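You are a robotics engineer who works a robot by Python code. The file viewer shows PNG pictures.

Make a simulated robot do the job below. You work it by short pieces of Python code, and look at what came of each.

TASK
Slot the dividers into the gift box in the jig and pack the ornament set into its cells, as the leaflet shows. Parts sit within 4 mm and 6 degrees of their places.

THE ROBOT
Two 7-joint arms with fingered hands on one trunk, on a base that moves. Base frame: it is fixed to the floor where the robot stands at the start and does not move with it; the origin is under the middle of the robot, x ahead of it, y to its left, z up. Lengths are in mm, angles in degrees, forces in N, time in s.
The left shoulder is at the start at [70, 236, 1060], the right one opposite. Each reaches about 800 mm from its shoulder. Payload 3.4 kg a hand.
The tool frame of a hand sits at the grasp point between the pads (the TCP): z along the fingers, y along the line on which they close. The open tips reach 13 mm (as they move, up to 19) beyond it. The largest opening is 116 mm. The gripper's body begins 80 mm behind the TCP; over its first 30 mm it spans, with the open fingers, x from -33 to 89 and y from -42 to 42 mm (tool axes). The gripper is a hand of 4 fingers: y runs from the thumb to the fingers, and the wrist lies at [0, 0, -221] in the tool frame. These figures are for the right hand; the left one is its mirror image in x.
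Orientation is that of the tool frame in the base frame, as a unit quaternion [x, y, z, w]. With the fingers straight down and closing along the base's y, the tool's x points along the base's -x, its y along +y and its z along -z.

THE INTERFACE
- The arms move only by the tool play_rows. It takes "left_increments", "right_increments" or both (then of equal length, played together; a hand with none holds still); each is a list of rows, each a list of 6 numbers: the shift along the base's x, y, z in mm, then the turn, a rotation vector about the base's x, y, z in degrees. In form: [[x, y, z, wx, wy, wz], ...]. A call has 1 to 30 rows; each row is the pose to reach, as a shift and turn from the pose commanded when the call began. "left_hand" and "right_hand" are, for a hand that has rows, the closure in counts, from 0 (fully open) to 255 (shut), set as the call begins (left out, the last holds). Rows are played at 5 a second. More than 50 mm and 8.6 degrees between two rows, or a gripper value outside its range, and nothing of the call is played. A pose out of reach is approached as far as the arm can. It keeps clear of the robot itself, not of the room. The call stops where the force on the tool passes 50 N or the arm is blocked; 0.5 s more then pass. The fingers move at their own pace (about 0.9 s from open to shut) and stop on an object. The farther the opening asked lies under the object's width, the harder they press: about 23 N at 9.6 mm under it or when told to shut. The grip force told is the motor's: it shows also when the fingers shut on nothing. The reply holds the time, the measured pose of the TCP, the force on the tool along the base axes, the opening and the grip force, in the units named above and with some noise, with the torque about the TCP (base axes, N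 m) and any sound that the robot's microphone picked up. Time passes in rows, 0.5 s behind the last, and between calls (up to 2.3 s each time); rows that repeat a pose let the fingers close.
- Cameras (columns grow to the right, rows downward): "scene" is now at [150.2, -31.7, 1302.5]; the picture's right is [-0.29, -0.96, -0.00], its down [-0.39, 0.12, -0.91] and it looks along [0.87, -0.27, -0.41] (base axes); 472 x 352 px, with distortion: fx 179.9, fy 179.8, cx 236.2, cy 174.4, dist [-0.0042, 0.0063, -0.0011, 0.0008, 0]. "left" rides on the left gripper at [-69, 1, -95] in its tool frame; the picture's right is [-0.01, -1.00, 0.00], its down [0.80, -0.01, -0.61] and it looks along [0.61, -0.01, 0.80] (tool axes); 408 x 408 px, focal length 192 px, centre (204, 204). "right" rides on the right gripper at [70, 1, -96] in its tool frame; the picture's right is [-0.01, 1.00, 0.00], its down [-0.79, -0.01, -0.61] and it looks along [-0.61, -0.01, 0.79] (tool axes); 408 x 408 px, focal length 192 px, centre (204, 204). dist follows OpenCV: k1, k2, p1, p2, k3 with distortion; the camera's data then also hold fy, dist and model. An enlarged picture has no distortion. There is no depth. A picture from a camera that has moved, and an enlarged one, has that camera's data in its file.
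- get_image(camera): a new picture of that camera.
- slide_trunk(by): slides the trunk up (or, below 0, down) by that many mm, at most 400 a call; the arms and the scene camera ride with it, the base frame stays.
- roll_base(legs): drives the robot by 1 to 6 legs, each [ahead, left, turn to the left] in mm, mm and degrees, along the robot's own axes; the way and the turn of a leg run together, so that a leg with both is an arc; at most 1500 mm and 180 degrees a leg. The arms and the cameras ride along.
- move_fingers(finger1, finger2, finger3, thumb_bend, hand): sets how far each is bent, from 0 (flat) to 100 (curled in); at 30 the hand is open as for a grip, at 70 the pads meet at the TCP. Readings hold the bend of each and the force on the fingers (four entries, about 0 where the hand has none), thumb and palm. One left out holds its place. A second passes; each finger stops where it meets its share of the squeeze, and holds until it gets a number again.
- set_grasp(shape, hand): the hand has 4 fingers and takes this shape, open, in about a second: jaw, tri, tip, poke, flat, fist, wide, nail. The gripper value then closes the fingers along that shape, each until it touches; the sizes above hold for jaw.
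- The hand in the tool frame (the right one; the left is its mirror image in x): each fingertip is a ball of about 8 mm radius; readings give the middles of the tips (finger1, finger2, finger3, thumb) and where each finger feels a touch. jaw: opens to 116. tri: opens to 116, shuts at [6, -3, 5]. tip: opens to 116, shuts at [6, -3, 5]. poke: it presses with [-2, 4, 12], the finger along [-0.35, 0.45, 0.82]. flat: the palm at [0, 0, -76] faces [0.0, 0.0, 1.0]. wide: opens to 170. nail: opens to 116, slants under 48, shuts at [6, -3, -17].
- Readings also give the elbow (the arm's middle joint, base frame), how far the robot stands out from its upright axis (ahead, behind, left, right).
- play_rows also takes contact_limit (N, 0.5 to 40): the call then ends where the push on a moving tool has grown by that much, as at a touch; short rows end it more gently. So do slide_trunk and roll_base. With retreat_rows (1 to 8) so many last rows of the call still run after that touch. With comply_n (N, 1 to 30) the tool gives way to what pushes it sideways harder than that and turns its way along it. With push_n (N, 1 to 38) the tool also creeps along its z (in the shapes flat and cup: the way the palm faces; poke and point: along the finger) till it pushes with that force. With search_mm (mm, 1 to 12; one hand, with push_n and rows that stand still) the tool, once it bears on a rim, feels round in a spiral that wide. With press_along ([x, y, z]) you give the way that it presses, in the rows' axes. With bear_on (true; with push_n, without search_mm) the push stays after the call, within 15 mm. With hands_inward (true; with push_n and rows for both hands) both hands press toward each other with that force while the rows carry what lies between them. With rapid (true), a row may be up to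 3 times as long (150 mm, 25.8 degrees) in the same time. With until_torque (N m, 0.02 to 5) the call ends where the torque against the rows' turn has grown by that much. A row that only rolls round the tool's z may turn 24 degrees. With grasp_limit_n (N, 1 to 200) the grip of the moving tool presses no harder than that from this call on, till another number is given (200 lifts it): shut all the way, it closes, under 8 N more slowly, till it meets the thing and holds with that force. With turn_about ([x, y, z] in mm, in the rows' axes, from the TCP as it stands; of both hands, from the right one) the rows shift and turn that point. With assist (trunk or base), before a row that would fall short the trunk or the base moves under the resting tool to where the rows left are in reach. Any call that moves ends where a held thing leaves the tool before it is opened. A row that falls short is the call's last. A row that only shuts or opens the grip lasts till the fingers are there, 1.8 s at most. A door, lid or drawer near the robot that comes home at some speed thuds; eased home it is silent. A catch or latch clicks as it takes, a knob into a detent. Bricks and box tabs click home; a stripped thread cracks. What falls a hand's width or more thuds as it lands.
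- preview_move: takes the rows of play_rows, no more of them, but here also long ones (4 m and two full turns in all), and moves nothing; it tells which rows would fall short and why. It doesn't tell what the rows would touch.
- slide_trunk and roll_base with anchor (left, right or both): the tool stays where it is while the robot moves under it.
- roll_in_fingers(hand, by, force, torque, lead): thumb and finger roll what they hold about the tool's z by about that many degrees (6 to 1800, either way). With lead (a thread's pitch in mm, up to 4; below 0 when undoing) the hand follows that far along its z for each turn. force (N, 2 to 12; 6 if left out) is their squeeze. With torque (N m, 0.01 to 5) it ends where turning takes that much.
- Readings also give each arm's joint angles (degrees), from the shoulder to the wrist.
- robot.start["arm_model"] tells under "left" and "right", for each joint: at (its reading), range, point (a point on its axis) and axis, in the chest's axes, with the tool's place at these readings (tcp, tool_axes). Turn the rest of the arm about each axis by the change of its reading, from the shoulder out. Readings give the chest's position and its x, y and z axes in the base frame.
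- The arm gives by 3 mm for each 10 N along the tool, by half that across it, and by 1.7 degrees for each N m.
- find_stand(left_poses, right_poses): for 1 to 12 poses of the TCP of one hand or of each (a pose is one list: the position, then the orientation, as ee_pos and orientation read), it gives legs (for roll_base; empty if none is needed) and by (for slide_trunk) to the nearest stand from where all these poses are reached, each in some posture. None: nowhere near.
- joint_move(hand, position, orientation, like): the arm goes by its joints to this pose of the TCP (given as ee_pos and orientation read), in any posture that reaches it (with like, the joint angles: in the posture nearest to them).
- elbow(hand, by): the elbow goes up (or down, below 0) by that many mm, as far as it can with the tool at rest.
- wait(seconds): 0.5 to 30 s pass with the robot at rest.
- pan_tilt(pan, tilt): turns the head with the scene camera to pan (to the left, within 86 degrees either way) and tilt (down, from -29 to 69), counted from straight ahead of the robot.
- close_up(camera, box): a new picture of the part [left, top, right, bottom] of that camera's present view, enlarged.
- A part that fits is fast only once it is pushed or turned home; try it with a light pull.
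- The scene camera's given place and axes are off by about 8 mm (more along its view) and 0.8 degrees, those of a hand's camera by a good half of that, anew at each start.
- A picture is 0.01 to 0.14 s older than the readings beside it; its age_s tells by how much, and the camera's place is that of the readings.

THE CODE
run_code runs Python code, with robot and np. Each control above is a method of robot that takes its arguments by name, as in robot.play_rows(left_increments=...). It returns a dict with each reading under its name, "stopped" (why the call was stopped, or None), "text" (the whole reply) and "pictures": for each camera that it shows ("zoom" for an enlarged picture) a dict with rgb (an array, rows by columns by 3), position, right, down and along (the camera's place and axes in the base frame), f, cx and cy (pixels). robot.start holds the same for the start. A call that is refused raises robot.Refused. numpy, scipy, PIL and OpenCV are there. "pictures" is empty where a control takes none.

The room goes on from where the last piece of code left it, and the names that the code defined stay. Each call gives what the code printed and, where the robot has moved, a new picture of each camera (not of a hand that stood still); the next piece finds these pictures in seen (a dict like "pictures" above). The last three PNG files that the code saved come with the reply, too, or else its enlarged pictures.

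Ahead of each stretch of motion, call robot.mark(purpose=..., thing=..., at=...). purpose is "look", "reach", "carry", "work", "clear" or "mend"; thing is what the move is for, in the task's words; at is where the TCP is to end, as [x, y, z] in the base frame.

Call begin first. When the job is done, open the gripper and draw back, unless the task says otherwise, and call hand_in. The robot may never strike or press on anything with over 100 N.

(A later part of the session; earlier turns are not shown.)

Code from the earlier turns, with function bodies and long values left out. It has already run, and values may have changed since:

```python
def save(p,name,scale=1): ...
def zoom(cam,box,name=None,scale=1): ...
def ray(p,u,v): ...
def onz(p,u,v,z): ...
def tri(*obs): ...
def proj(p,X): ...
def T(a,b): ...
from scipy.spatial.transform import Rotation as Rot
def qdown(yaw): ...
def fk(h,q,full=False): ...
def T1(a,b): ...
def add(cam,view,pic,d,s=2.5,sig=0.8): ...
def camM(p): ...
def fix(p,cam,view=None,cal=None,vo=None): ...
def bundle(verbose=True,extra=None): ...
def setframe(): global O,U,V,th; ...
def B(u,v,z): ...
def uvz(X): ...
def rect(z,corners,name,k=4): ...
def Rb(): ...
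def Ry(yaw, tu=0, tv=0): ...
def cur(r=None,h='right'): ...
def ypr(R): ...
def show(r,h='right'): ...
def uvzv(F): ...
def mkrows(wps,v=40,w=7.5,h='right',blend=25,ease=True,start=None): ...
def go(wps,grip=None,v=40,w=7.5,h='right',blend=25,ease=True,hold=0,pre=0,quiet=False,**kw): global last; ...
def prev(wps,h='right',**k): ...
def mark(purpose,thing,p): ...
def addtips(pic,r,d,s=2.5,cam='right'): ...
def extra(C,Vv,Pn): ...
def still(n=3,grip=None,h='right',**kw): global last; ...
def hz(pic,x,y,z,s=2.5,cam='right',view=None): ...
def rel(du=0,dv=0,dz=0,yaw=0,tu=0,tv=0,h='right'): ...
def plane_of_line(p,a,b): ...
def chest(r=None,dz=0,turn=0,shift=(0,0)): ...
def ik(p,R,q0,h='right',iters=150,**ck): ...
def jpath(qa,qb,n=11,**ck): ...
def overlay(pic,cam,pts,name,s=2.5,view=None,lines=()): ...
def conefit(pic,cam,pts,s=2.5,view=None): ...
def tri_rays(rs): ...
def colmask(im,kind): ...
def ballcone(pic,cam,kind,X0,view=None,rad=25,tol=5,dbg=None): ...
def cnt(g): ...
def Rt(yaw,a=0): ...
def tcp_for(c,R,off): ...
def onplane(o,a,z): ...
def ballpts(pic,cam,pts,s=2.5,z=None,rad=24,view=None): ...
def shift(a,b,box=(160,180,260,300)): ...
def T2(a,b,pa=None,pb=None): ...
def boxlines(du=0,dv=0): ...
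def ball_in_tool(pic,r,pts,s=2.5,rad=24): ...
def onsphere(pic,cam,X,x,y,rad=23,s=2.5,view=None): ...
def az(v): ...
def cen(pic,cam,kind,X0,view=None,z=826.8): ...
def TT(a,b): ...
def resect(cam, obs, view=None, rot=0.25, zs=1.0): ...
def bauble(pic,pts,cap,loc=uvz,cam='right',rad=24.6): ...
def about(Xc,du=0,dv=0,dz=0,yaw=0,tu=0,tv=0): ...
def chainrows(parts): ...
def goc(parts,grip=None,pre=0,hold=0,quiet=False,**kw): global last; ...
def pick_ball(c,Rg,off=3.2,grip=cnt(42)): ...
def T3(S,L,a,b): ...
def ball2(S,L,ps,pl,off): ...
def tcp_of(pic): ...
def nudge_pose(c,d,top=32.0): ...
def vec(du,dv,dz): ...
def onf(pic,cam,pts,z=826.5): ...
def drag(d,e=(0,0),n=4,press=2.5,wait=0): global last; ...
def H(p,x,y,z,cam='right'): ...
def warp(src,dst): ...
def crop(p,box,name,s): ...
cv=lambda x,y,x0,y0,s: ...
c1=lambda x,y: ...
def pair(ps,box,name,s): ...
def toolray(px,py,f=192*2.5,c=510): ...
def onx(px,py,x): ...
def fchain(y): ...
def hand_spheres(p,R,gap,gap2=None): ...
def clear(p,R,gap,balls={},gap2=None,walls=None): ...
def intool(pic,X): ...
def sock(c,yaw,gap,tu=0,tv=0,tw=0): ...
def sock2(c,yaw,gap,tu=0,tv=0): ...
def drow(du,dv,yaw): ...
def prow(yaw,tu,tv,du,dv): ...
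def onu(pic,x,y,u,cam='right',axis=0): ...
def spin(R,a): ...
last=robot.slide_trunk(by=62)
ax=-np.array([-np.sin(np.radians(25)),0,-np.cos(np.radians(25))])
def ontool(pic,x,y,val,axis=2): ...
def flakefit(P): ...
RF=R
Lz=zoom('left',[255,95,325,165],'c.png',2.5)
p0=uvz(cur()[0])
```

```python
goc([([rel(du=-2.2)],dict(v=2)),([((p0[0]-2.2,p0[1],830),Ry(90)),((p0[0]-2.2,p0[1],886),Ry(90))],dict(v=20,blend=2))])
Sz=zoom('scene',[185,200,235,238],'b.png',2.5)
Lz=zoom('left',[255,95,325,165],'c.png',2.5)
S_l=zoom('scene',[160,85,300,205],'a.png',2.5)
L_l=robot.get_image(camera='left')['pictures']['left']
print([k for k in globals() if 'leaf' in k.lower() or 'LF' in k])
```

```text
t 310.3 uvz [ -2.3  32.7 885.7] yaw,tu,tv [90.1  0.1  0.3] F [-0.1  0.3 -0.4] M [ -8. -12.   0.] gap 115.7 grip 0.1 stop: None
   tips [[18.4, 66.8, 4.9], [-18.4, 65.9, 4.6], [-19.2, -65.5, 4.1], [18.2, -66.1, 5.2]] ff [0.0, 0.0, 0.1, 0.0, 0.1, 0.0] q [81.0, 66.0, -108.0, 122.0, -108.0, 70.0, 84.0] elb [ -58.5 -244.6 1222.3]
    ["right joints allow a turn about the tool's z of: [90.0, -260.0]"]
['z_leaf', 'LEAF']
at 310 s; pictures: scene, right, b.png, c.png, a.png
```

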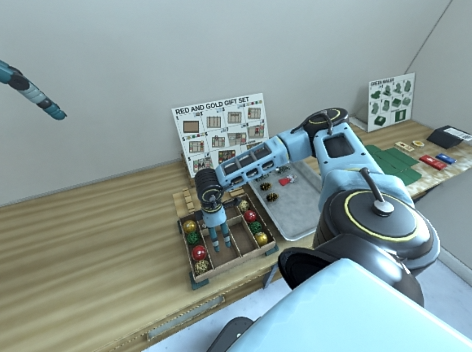

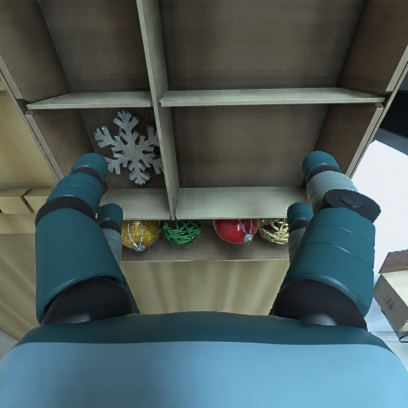

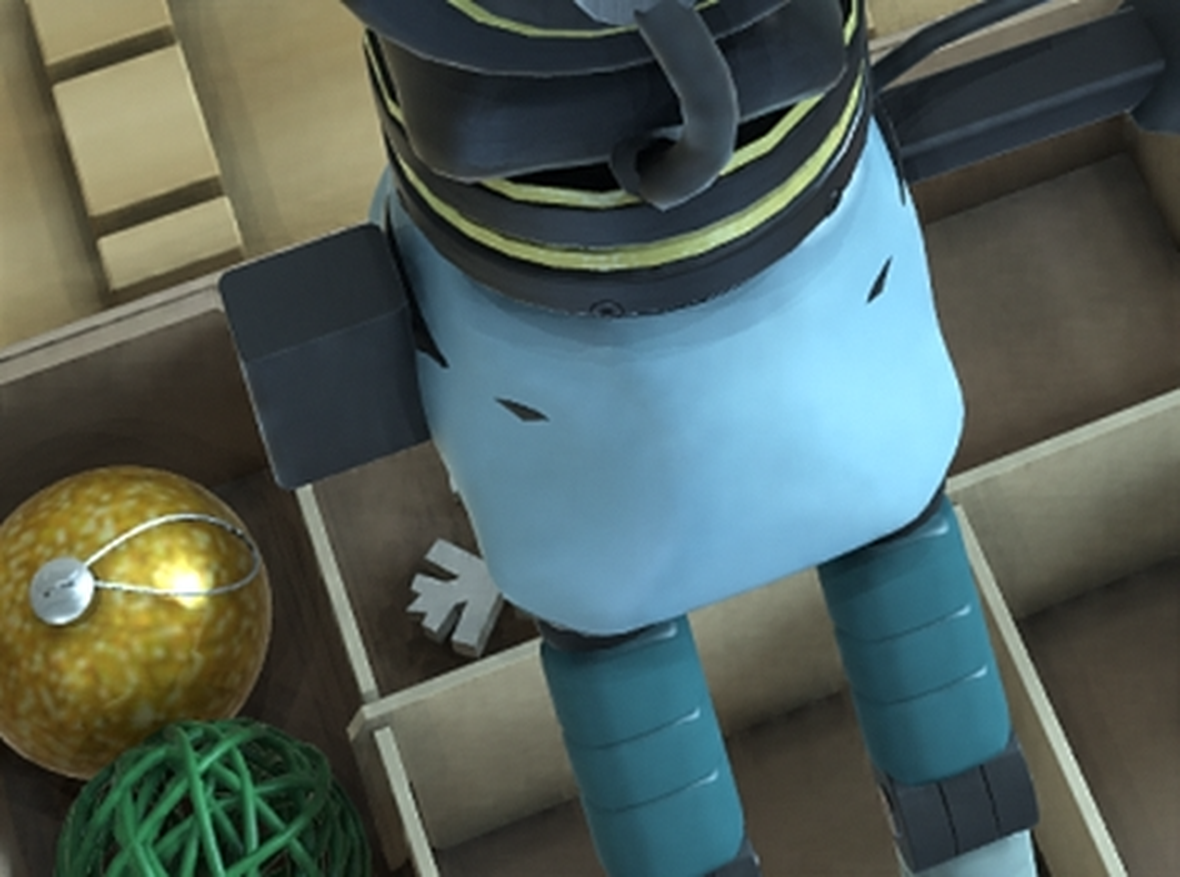

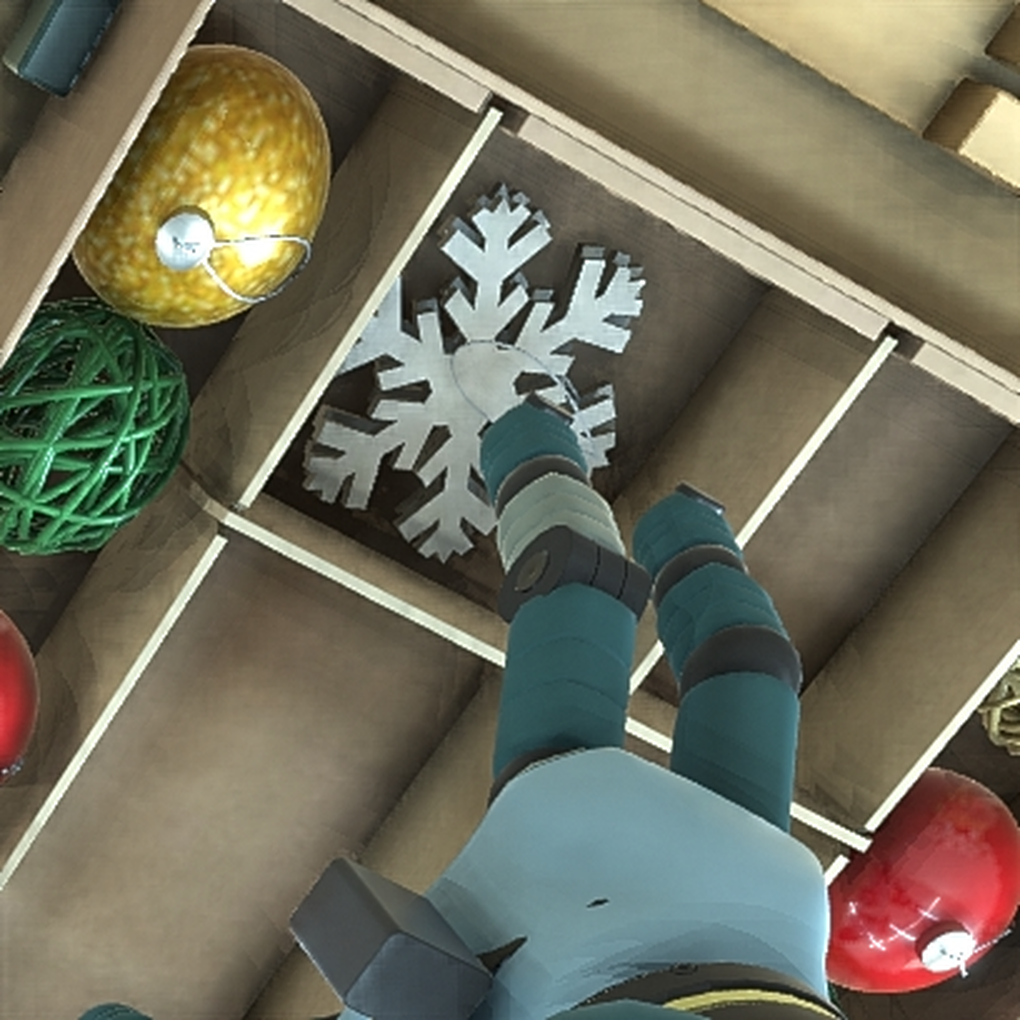

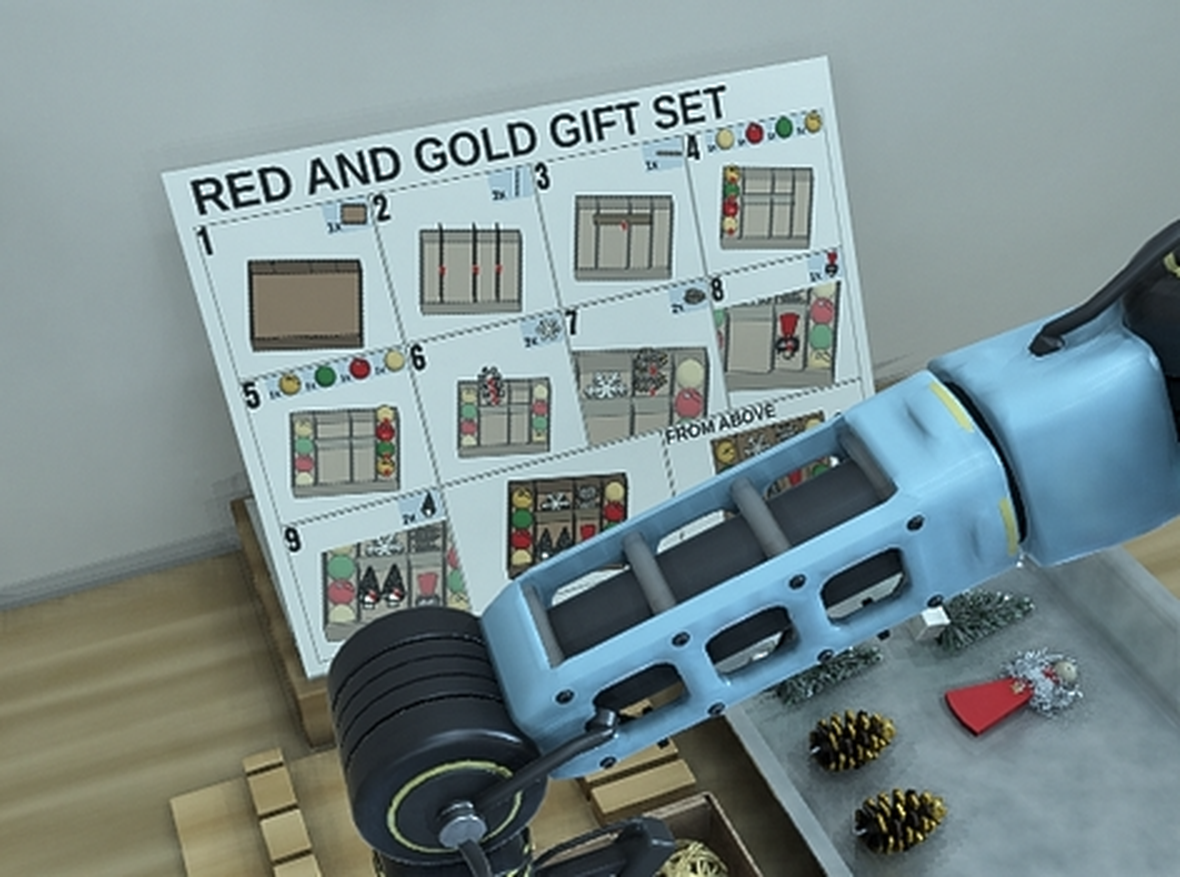

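```python
L_f2b=Lz
pg=(250.2,-117.8,859.5)
mark('reach','third snowflake',pg)
go([((60,-5,912),Ry(90)),((pg[0]-3,pg[1],906),Ry(90)),((pg[0],pg[1],879),Ry(90))],grip=cnt(19),v=36,blend=16)
Rz=zoom('right',[124,104,284,264],'a.png',2.5)
Sz=zoom('scene',[185,200,235,238],'b.png',2.5)
Lz=zoom('left',[255,95,325,165],'c.png',2.5)
```

```text
t 312.9 uvz [ 250.7 -117.2  879.3] yaw,tu,tv [90.1 -0.1  0.1] F [ 0.2  0.2 -0.9] M [ 6. 22. 40.] gap 19.8 grip 0.1 stop: None
   tips [[19.1, 17.8, 4.2], [-20.0, 18.4, 4.6], [-18.9, -18.4, 4.9], [18.4, -16.7, 4.2]] ff [0.0, 0.0, 0.0, 0.1, 0.0, 0.0] q [78.0, 54.0, -101.0, 50.0, -82.0, 69.0, 20.0] elb [ -28.  -194.3 1207.8]
    ["right joints allow a turn about the tool's z of: [150.0, -190.0]"]
at 313 s; pictures: scene, right, a.png, b.png, c.png
```

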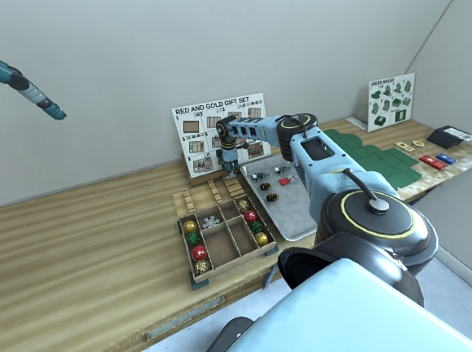

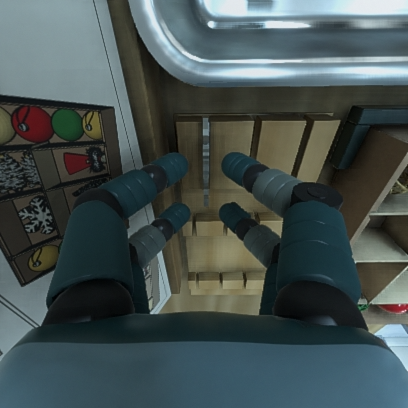

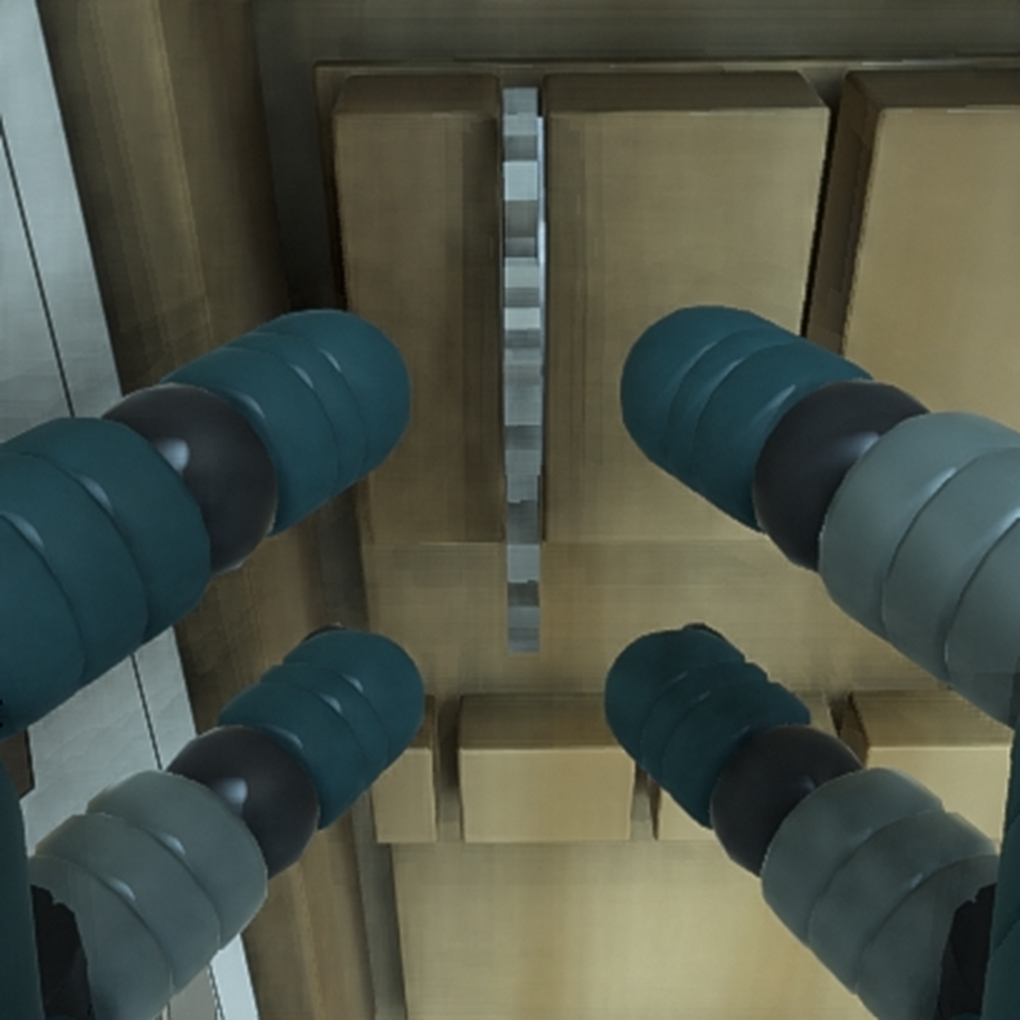

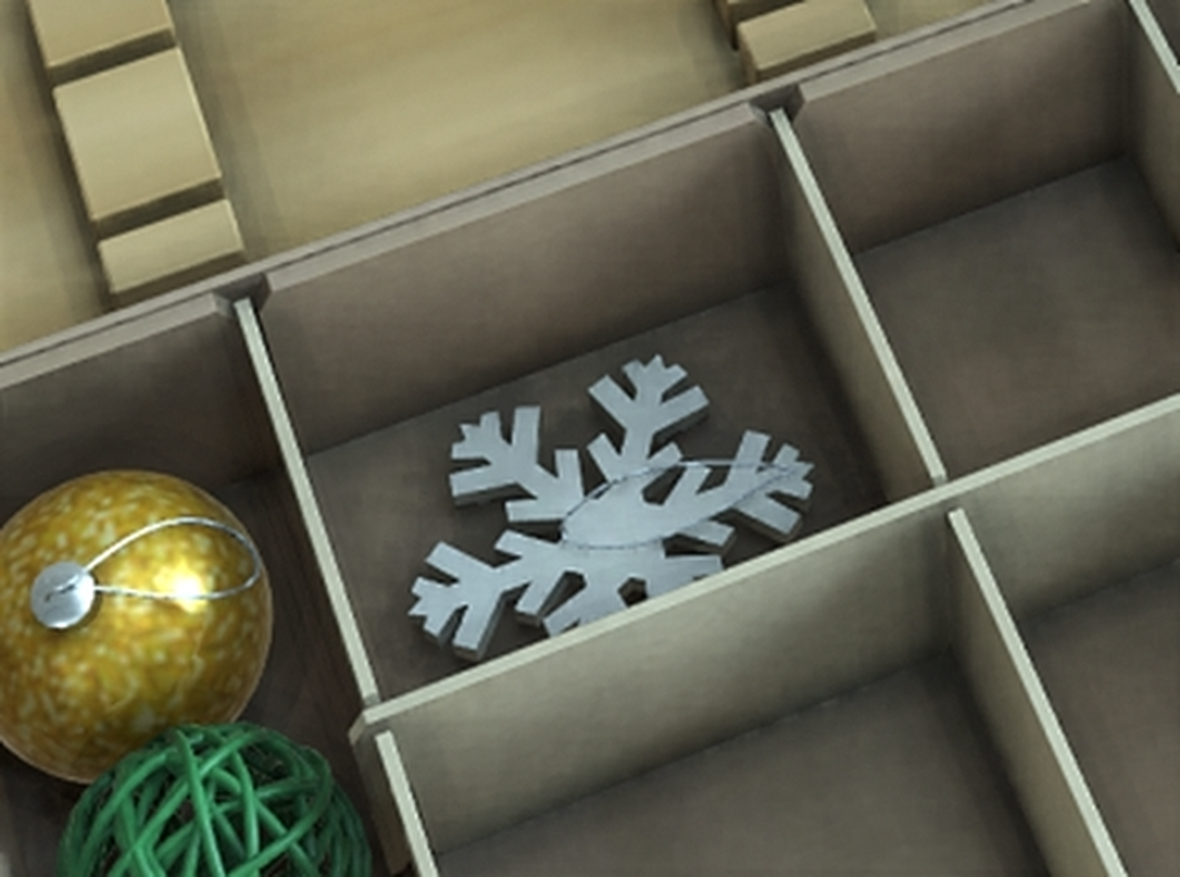

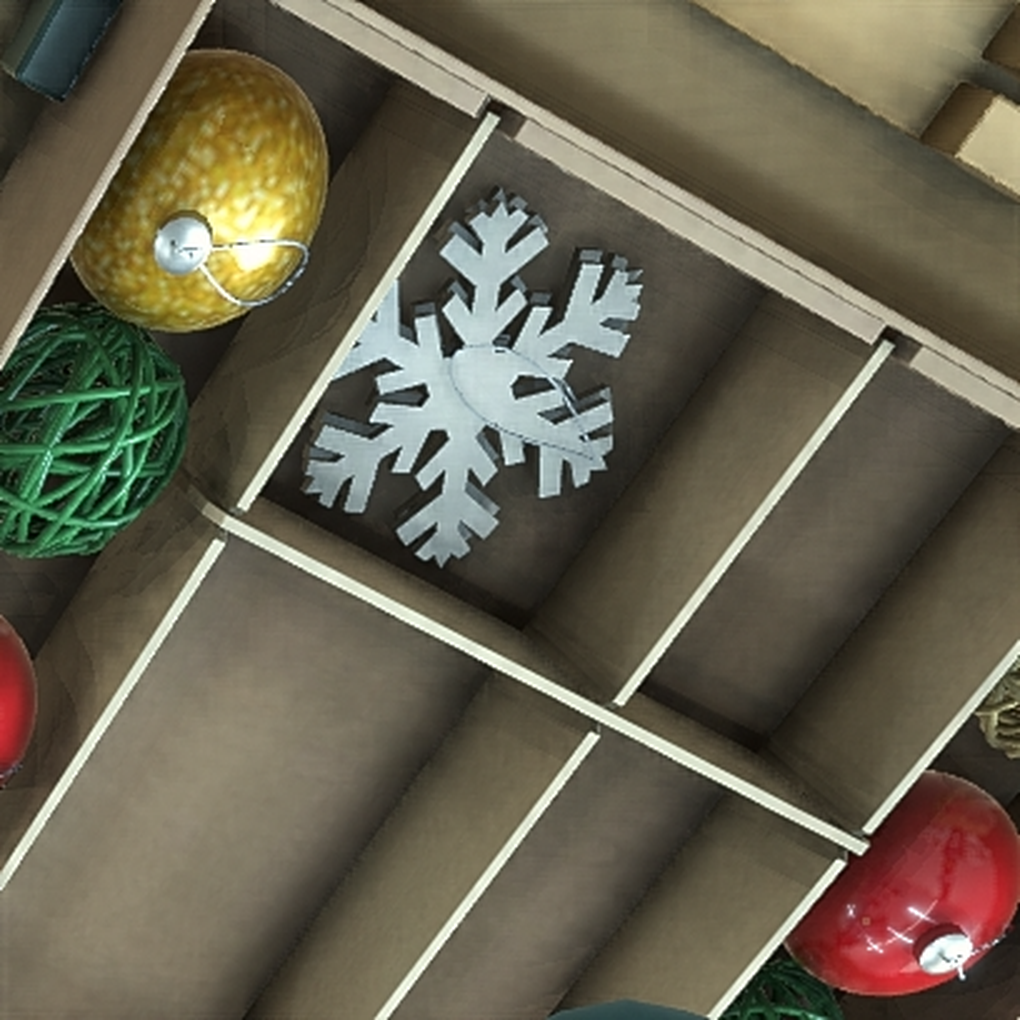

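```python
zt=810.9
print('scene',flakefit({90:H(Sz,407,614,zt,'scene'),-90:H(Sz,815,462,zt,'scene'),-30:H(Sz,657,353,zt,'scene'),30:H(Sz,457,425,zt,'scene')}), H(Sz,300,500,853.8,'scene'),H(Sz,900,372,853.8,'scene'),H(Sz,660,597,853.8,'scene'),H(Sz,550,373,803.3,'scene'))
print('left',flakefit({30:H(Lz,501,198,zt,'left'),150:H(Lz,301,491,zt,'left'),-150:H(Lz,441,568,zt,'left'),-90:H(Lz,608,469,zt,'left'),-30:H(Lz,645,280,zt,'left')}),H(Lz,370,314,853.8,'left'),H(Lz,750,525,853.8,'left'),H(Lz,420,617,853.8,'left'),H(Lz,600,183,854.2,'left'))
p0=uvz(cur()[0])
go([((p0[0]-0.7,p0[1],872),Ry(90)),((p0[0]-0.7,p0[1]-0.3,860),Ry(90))],v=9,blend=4,contact_limit=2)
still(4,grip=255,grasp_limit_n=4)
assert min(np.array(last['right_finger forces'])[[0,1,2,4]])>2
R=RF
pF=np.array([58.0,33.5,863.7])
p0=uvz(cur()[0])
mark('carry','third snowflake',pF)
wps=[((p0[0],p0[1],890),Ry(90)),((p0[0]-8,p0[1]+8,930),Ry(90,0,2)),(tuple(pF+ax*70+[0,-6,2]),R),(tuple(pF+ax*44),R),(tuple(pF+ax*9),R)]
go(wps,v=22,blend=14,hold=1)
Rz=zoom('right',[104,84,304,284],'a.png',2.5)
Sz=zoom('scene',[185,200,235,238],'b.png',2.5)
Lz=zoom('left',[255,95,325,165],'c.png',2.5)
```

```text
scene (array([65.7, 35. , 36.3,  0.1]), np.float64(0.2)) [ 67.5  82.5 853.8] [ 51.5 -14.  853.8] [ 28.6  34.9 853.8] [105.4  34.8 803.3]
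left (array([68. , 34.7, 36.7, -0.2]), np.float64(0.4)) [ 72.5  81.  853.8] [ 73.3 -12.3 853.8] [ 30.9  35.2 853.8] [108.9  57.  854.2]
t 315.1 uvz [ 249.6 -116.7  861.3] yaw,tu,tv [90.1  0.  -0. ] F [-0.4  0.3  0.9] M [ -6. -22.   0.] gap 19.8 grip 0.0 stop: None
   tips [[19.1, 17.8, 4.2], [-20.0, 18.4, 4.6], [-18.9, -18.4, 4.9], [18.4, -16.7, 4.2]] ff [0.0, 0.0, 0.0, 0.0, 0.1, 0.1] q [75.0, 52.0, -101.0, 48.0, -82.0, 67.0, 19.0] elb [ -27.1 -185.9 1200. ]
    ["right joints allow a turn about the tool's z of: [150.0, -190.0]"]
t 316.8 uvz [ 249.7 -116.2  861.6] yaw,tu,tv [90.1  0.  -0. ] F [-0.1  0.8 -0.1] M [-17.  37. -10.] gap 2.0 grip 4.2 stop: None
   tips [[19.1, 9.3, 4.3], [-18.7, 8.2, 4.1], [-18.4, -7.9, 4.7], [18.0, -8.3, 4.1]] ff [3.4, 3.8, 3.8, 0.0, 3.4, 0.0] q [75.0, 52.0, -101.0, 48.0, -82.0, 67.0, 20.0] elb [ -27.8 -184.  1198.4]
    ["right joints allow a turn about the tool's z of: [150.0, -190.0]", 'right_mean force: [0.05, 0.04, 0.1]', 'right_touch: [[19.4, 1.8, 3.6], [-18.7, 1.8, 4.9], [-19.0, -1.6, 5.2], [18.1, -1.5, 4.1]]']
t 320.9 uvz [ 61.4  32.  872.5] yaw,tu,tv [91.9 -0.5 24.8] F [-0.6 -0.2 -0.6] M [-14.  18.   0.] gap 2.3 grip 4.4 stop: None
   tips [[19.1, 9.3, 4.3], [-18.7, 8.2, 4.1], [-18.4, -7.9, 4.7], [18.0, -8.3, 4.1]] ff [3.3, 3.8, 3.7, 0.0, 3.4, 0.1] q [78.0, 51.0, -104.0, 81.0, -74.0, 80.0, 48.0] elb [ -23.7 -179.6 1204.3]
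    ["right joints allow a turn about the tool's z of: [130.0, -220.0]", 'right_touch: [[19.2, 1.8, 4.1], [-18.6, 2.3, 4.1], [-19.5, -2.5, 5.0], [17.9, -1.9, 4.6]]']
at 321 s; pictures: scene, right, a.png, b.png, c.png
```

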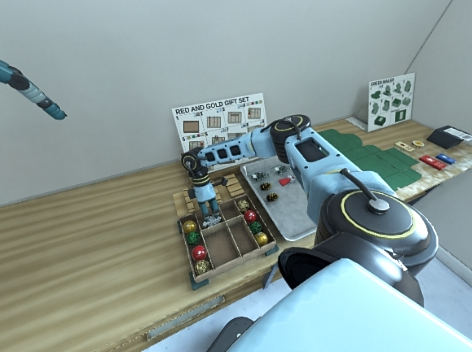

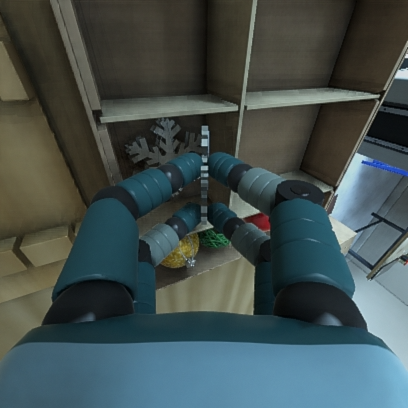

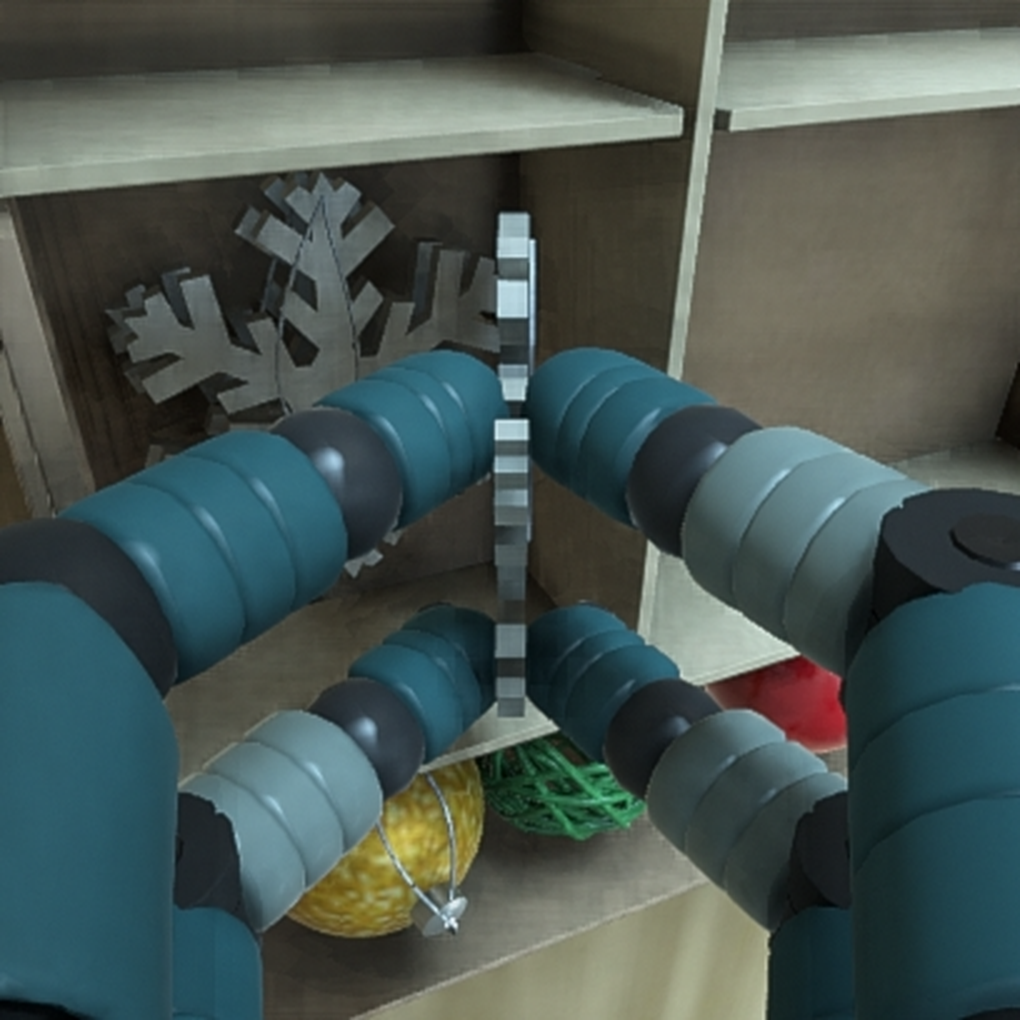

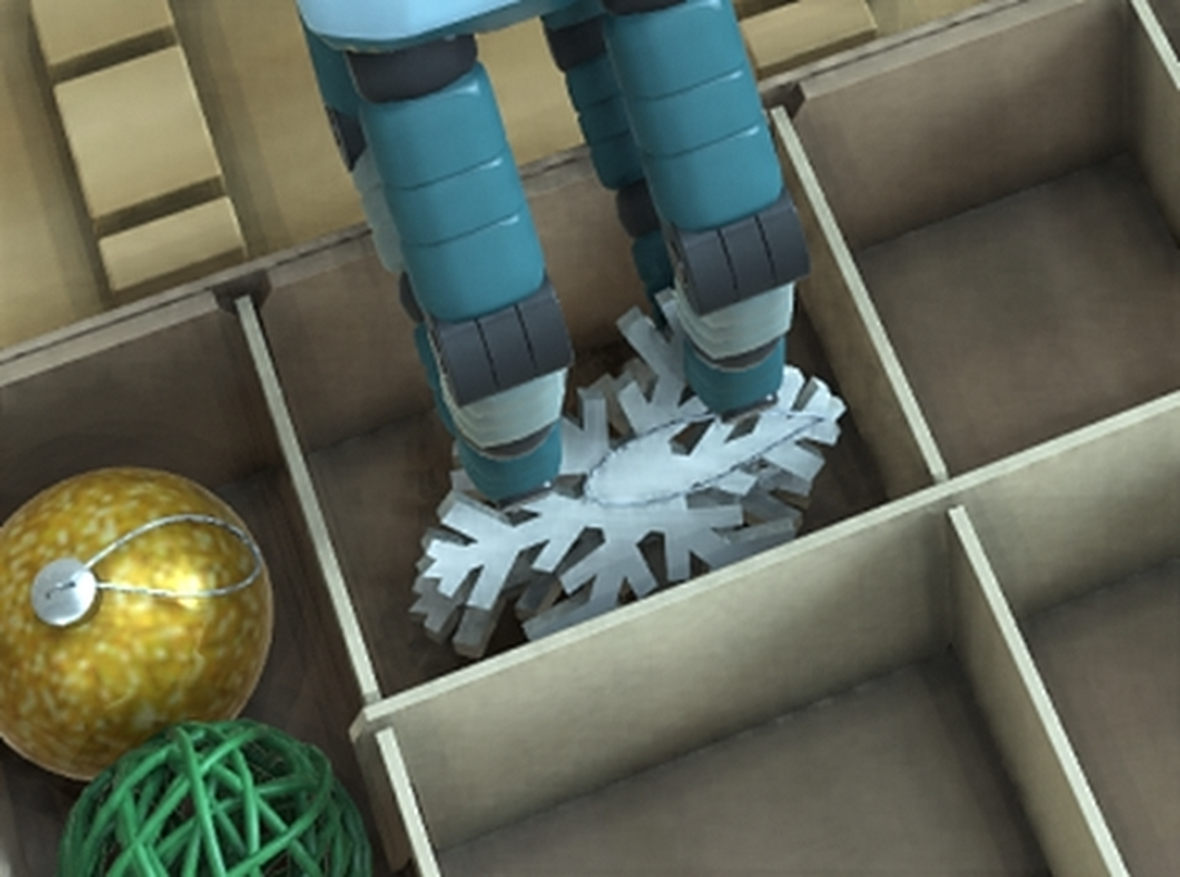

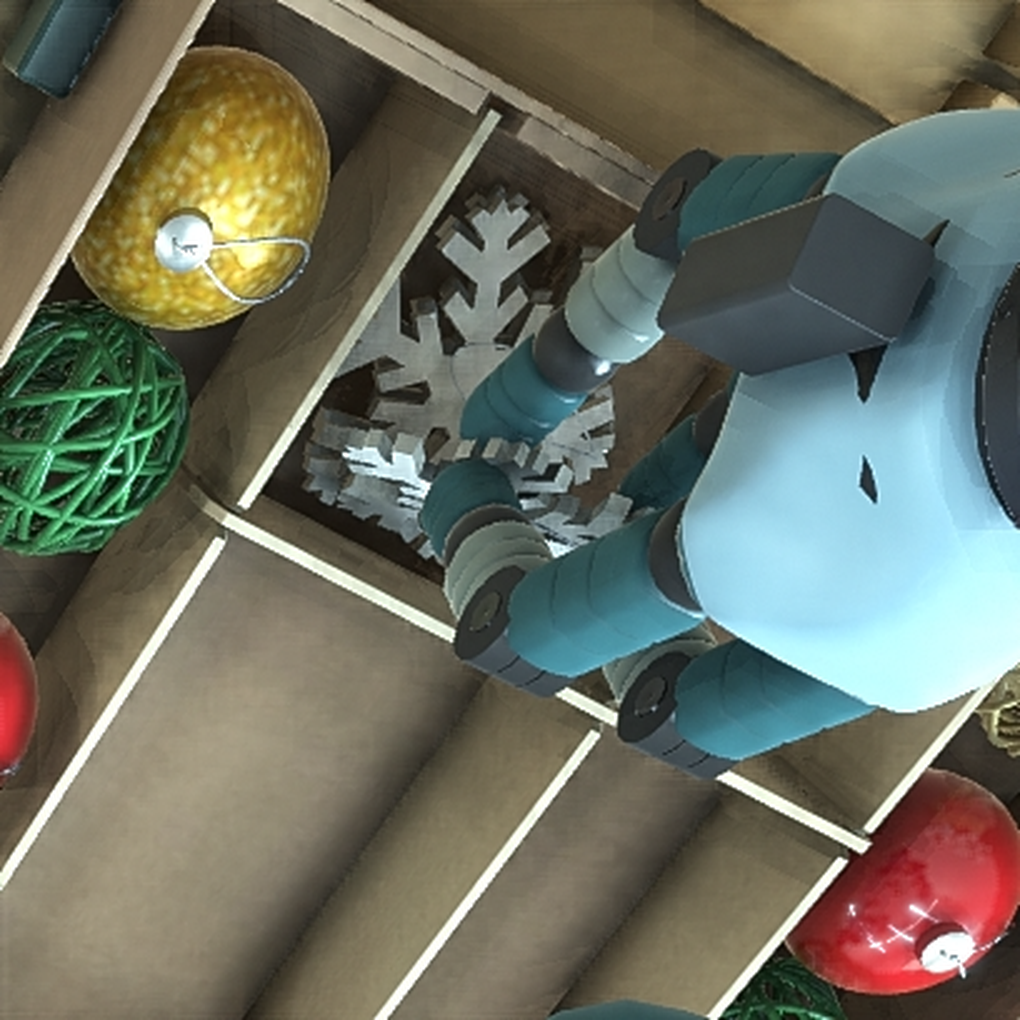

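```python
pt,Rt_=tcp_of(Rz); print(uvz(pt),ypr(Rt_))
print(ontool(Rz,514,212,28.7),ontool(Rz,510,716,-3.0))
print('f2',flakefit({-90:H(Rz,322,172,810.9),-30:H(Rz,121,320,810.9),90:H(Rz,355,578,810.9)}),H(Rz,322,172,810.9),H(Rz,121,320,810.9),H(Rz,355,578,810.9))
print('base',H(Rz,520,153,803.3),H(Rz,400,585,803.3),H(Rz,300,171,853.8),H(Rz,18,198,854.2),H(Rz,669,370,853.8))
for x in (16,-16): print('bottom corner',np.round(uvz(pt+Rt_.apply([x+1,0.3-1.9,58.4])),1))
```

```text
[ 62.1  33.5 872.6] [92.2 -0.3 24.6]
(array([37.1,  0.3, 28.7]), array([ 51. ,  -3.7, 846.3])) (array([-18.1,  -0.7,  -3. ]), array([ 63.3,  51.6, 875.2]))
f2 (array([65.8, 34.2, 36.1, -0.2]), np.float64(0.2)) [ 65.5  -1.8 810.9] [ 97.2  16.1 810.9] [ 65.9  70.2 810.9]
base [ 30.2  -0.5 803.3] [ 54.7  79.9 803.3] [ 79.  -12.1 853.8] [106.  -11.8 854.2] [ 30.3  17.1 853.8]
bottom corner [ 39.7  16.2 818.7]
bottom corner [ 38.7  48.2 819. ]
at 321 s; pictures: none, as the robot has not moved
```

```python
p,R=cur(); C=p+R.apply([0,0,58])
w=about(C,du=-2.6,dv=1.8,dz=-7.6)
go([(w[0],w[1]*Rot.from_euler('z',0.9,degrees=True))],v=4,hold=1)
Rz=zoom('right',[104,84,304,284],'a.png',2.5)
Lz=zoom('left',[265,115,305,155],'c.png',2.5)
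pt,Rt_=tcp_of(Rz); print(uvz(pt),ypr(Rt_))
for x in (16,-16): print('bottom corner',np.round(uvz(pt+Rt_.apply([x+1,0.3-1.9,58.4])),1))
```

```text
t 322.8 uvz [ 60.5  34.1 863.5] yaw,tu,tv [91.1 -0.4 25. ] F [0.1 0.4 0.2] M [-19.  47. -10.] gap 2.6 grip 3.6 stop: None
   tips [[19.1, 9.3, 4.3], [-18.7, 8.2, 4.1], [-18.7, -8.2, 4.1], [18.0, -8.3, 4.1]] ff [3.0, 4.1, 4.0, 0.0, 3.1, 0.0] q [77.0, 50.0, -104.0, 80.0, -74.0, 80.0, 49.0] elb [ -23.4 -173.8 1199.3]
    ["right joints allow a turn about the tool's z of: [120.0, -220.0]", 'right_touch: [[19.5, 2.6, 3.6], [-19.1, 2.9, 4.8], [-19.4, -2.1, 4.4], [17.7, -1.5, 3.9]]']
[ 60.9  34.2 863.5] [91.3 -0.5 24.9]
bottom corner [ 38.2  16.7 809.9]
bottom corner [ 37.5  48.7 809.9]
at 323 s; pictures: scene, right, a.png, c.png
```

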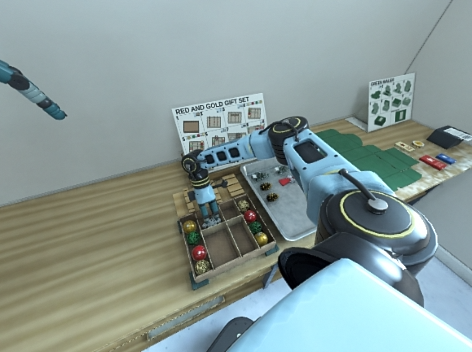

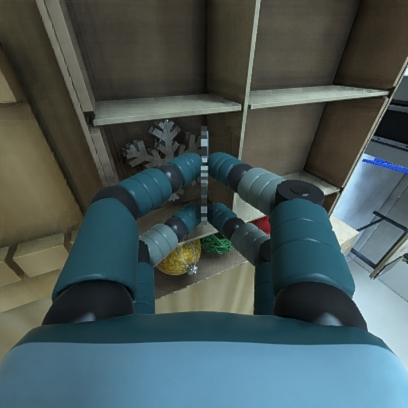

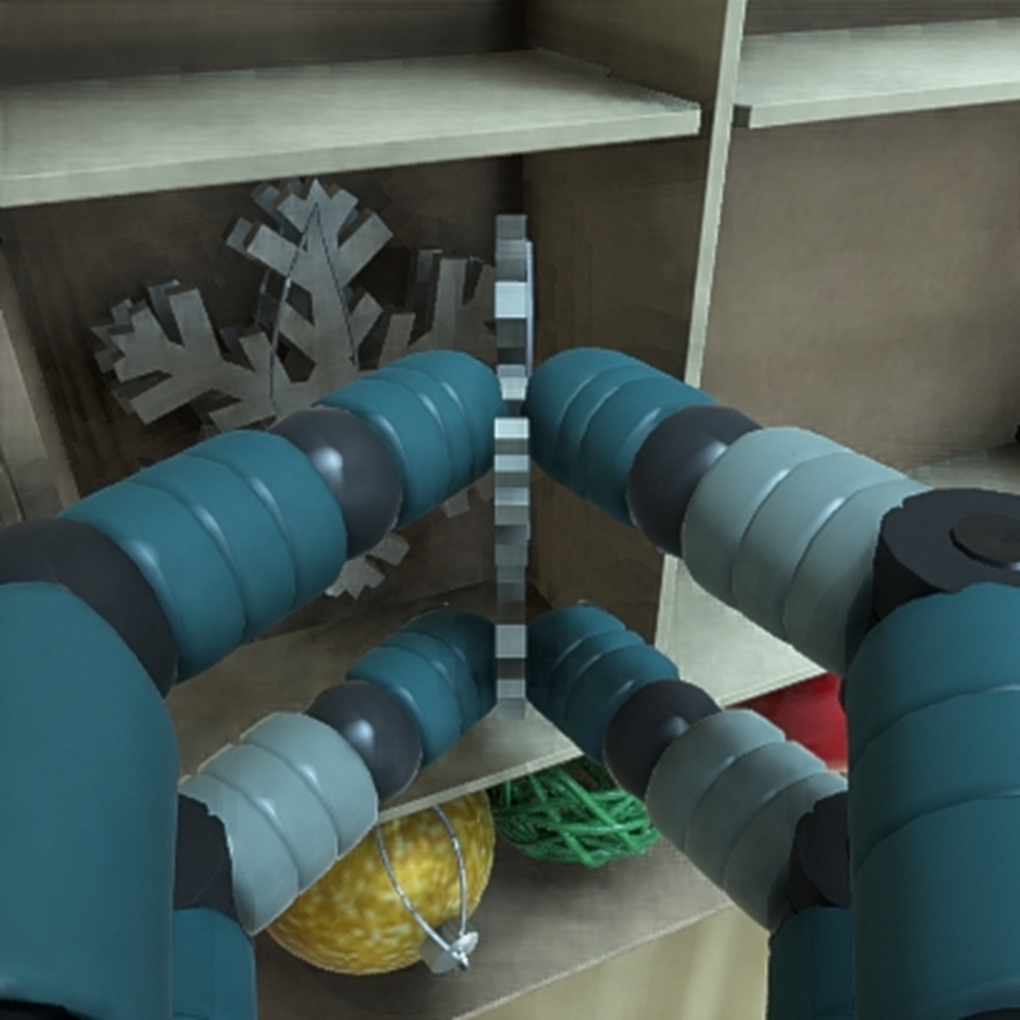

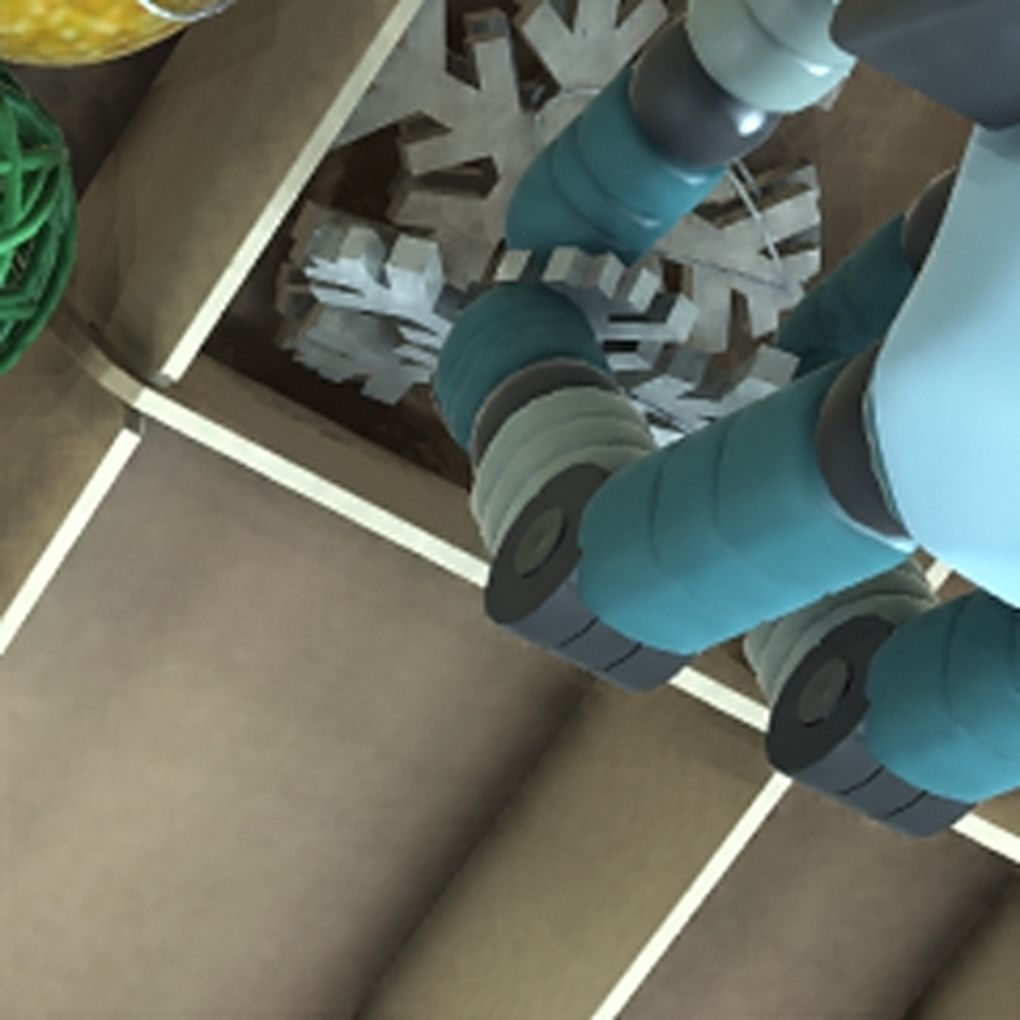

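```python
print('f2',flakefit({-90:H(Rz,318,177,810.9),-30:H(Rz,107,332,810.9),90:H(Rz,354,600,810.9)}))
print('f1',H(Rz,304,175,807.1),H(Rz,92,328,807.1))
print('base',H(Rz,525,155,803.3),H(Rz,400,600,803.3),H(Rz,300,177,853.8),H(Rz,25,350,854.2),H(Rz,686,385,853.8))
print(ontool(Rz,511,215,28.2),ontool(Rz,510,718,-3.3))
```

```text
f2 (array([67.3, 32.6, 35.8, -1. ]), np.float64(0.2))
f1 [ 67.6  -2.6 807.1] [ 99.9  14.6 807.1]
base [ 31.5  -1.6 803.3] [ 57.   76.7 803.3] [ 79.4 -13.2 853.8] [107.   -0.6 854.2] [ 32.1  16.2 853.8]
(array([36.8, -0. , 28.2]), array([ 49.9,  -2.9, 837.9])) (array([-18.2,  -0.7,  -3.3]), array([ 62.5,  52.4, 866.3]))
at 323 s; pictures: none, as the robot has not moved
```

```python
p,R=cur(); p0=uvz(p)
mark('clear','third snowflake',tuple(p0+ax*44))
go([(tuple(p0+ax*12),R),(tuple(p0+ax*44),R)],grip=cnt(8),pre=2,v=6,blend=5,hold=1)
Rz=zoom('right',[104,84,304,284],'a.png',2.5)
Sz=zoom('scene',[185,200,235,238],'b.png',2.5)
Lz=zoom('left',[255,95,325,165],'c.png',2.5)
```

```text
t 325.8 uvz [ 78.8  33.7 902.7] yaw,tu,tv [91.1 -0.4 25. ] F [ 0.  -0.1 -0.2] M [  8. -39.  10.] gap 9.2 grip 0.1 stop: None
   tips [[19.4, 11.3, 3.0], [-19.8, 11.5, 4.4], [-19.4, -11.7, 3.7], [18.1, -12.0, 4.4]] ff [0.1, 0.0, 0.0, 0.0, 0.0, 0.0] q [80.0, 50.0, -102.0, 78.0, -73.0, 86.0, 48.0] elb [ -22.4 -178.  1211.8]
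    ["right joints allow a turn about the tool's z of: [130.0, -220.0]"]
at 326 s; pictures: scene, right, a.png, b.png, c.png
```

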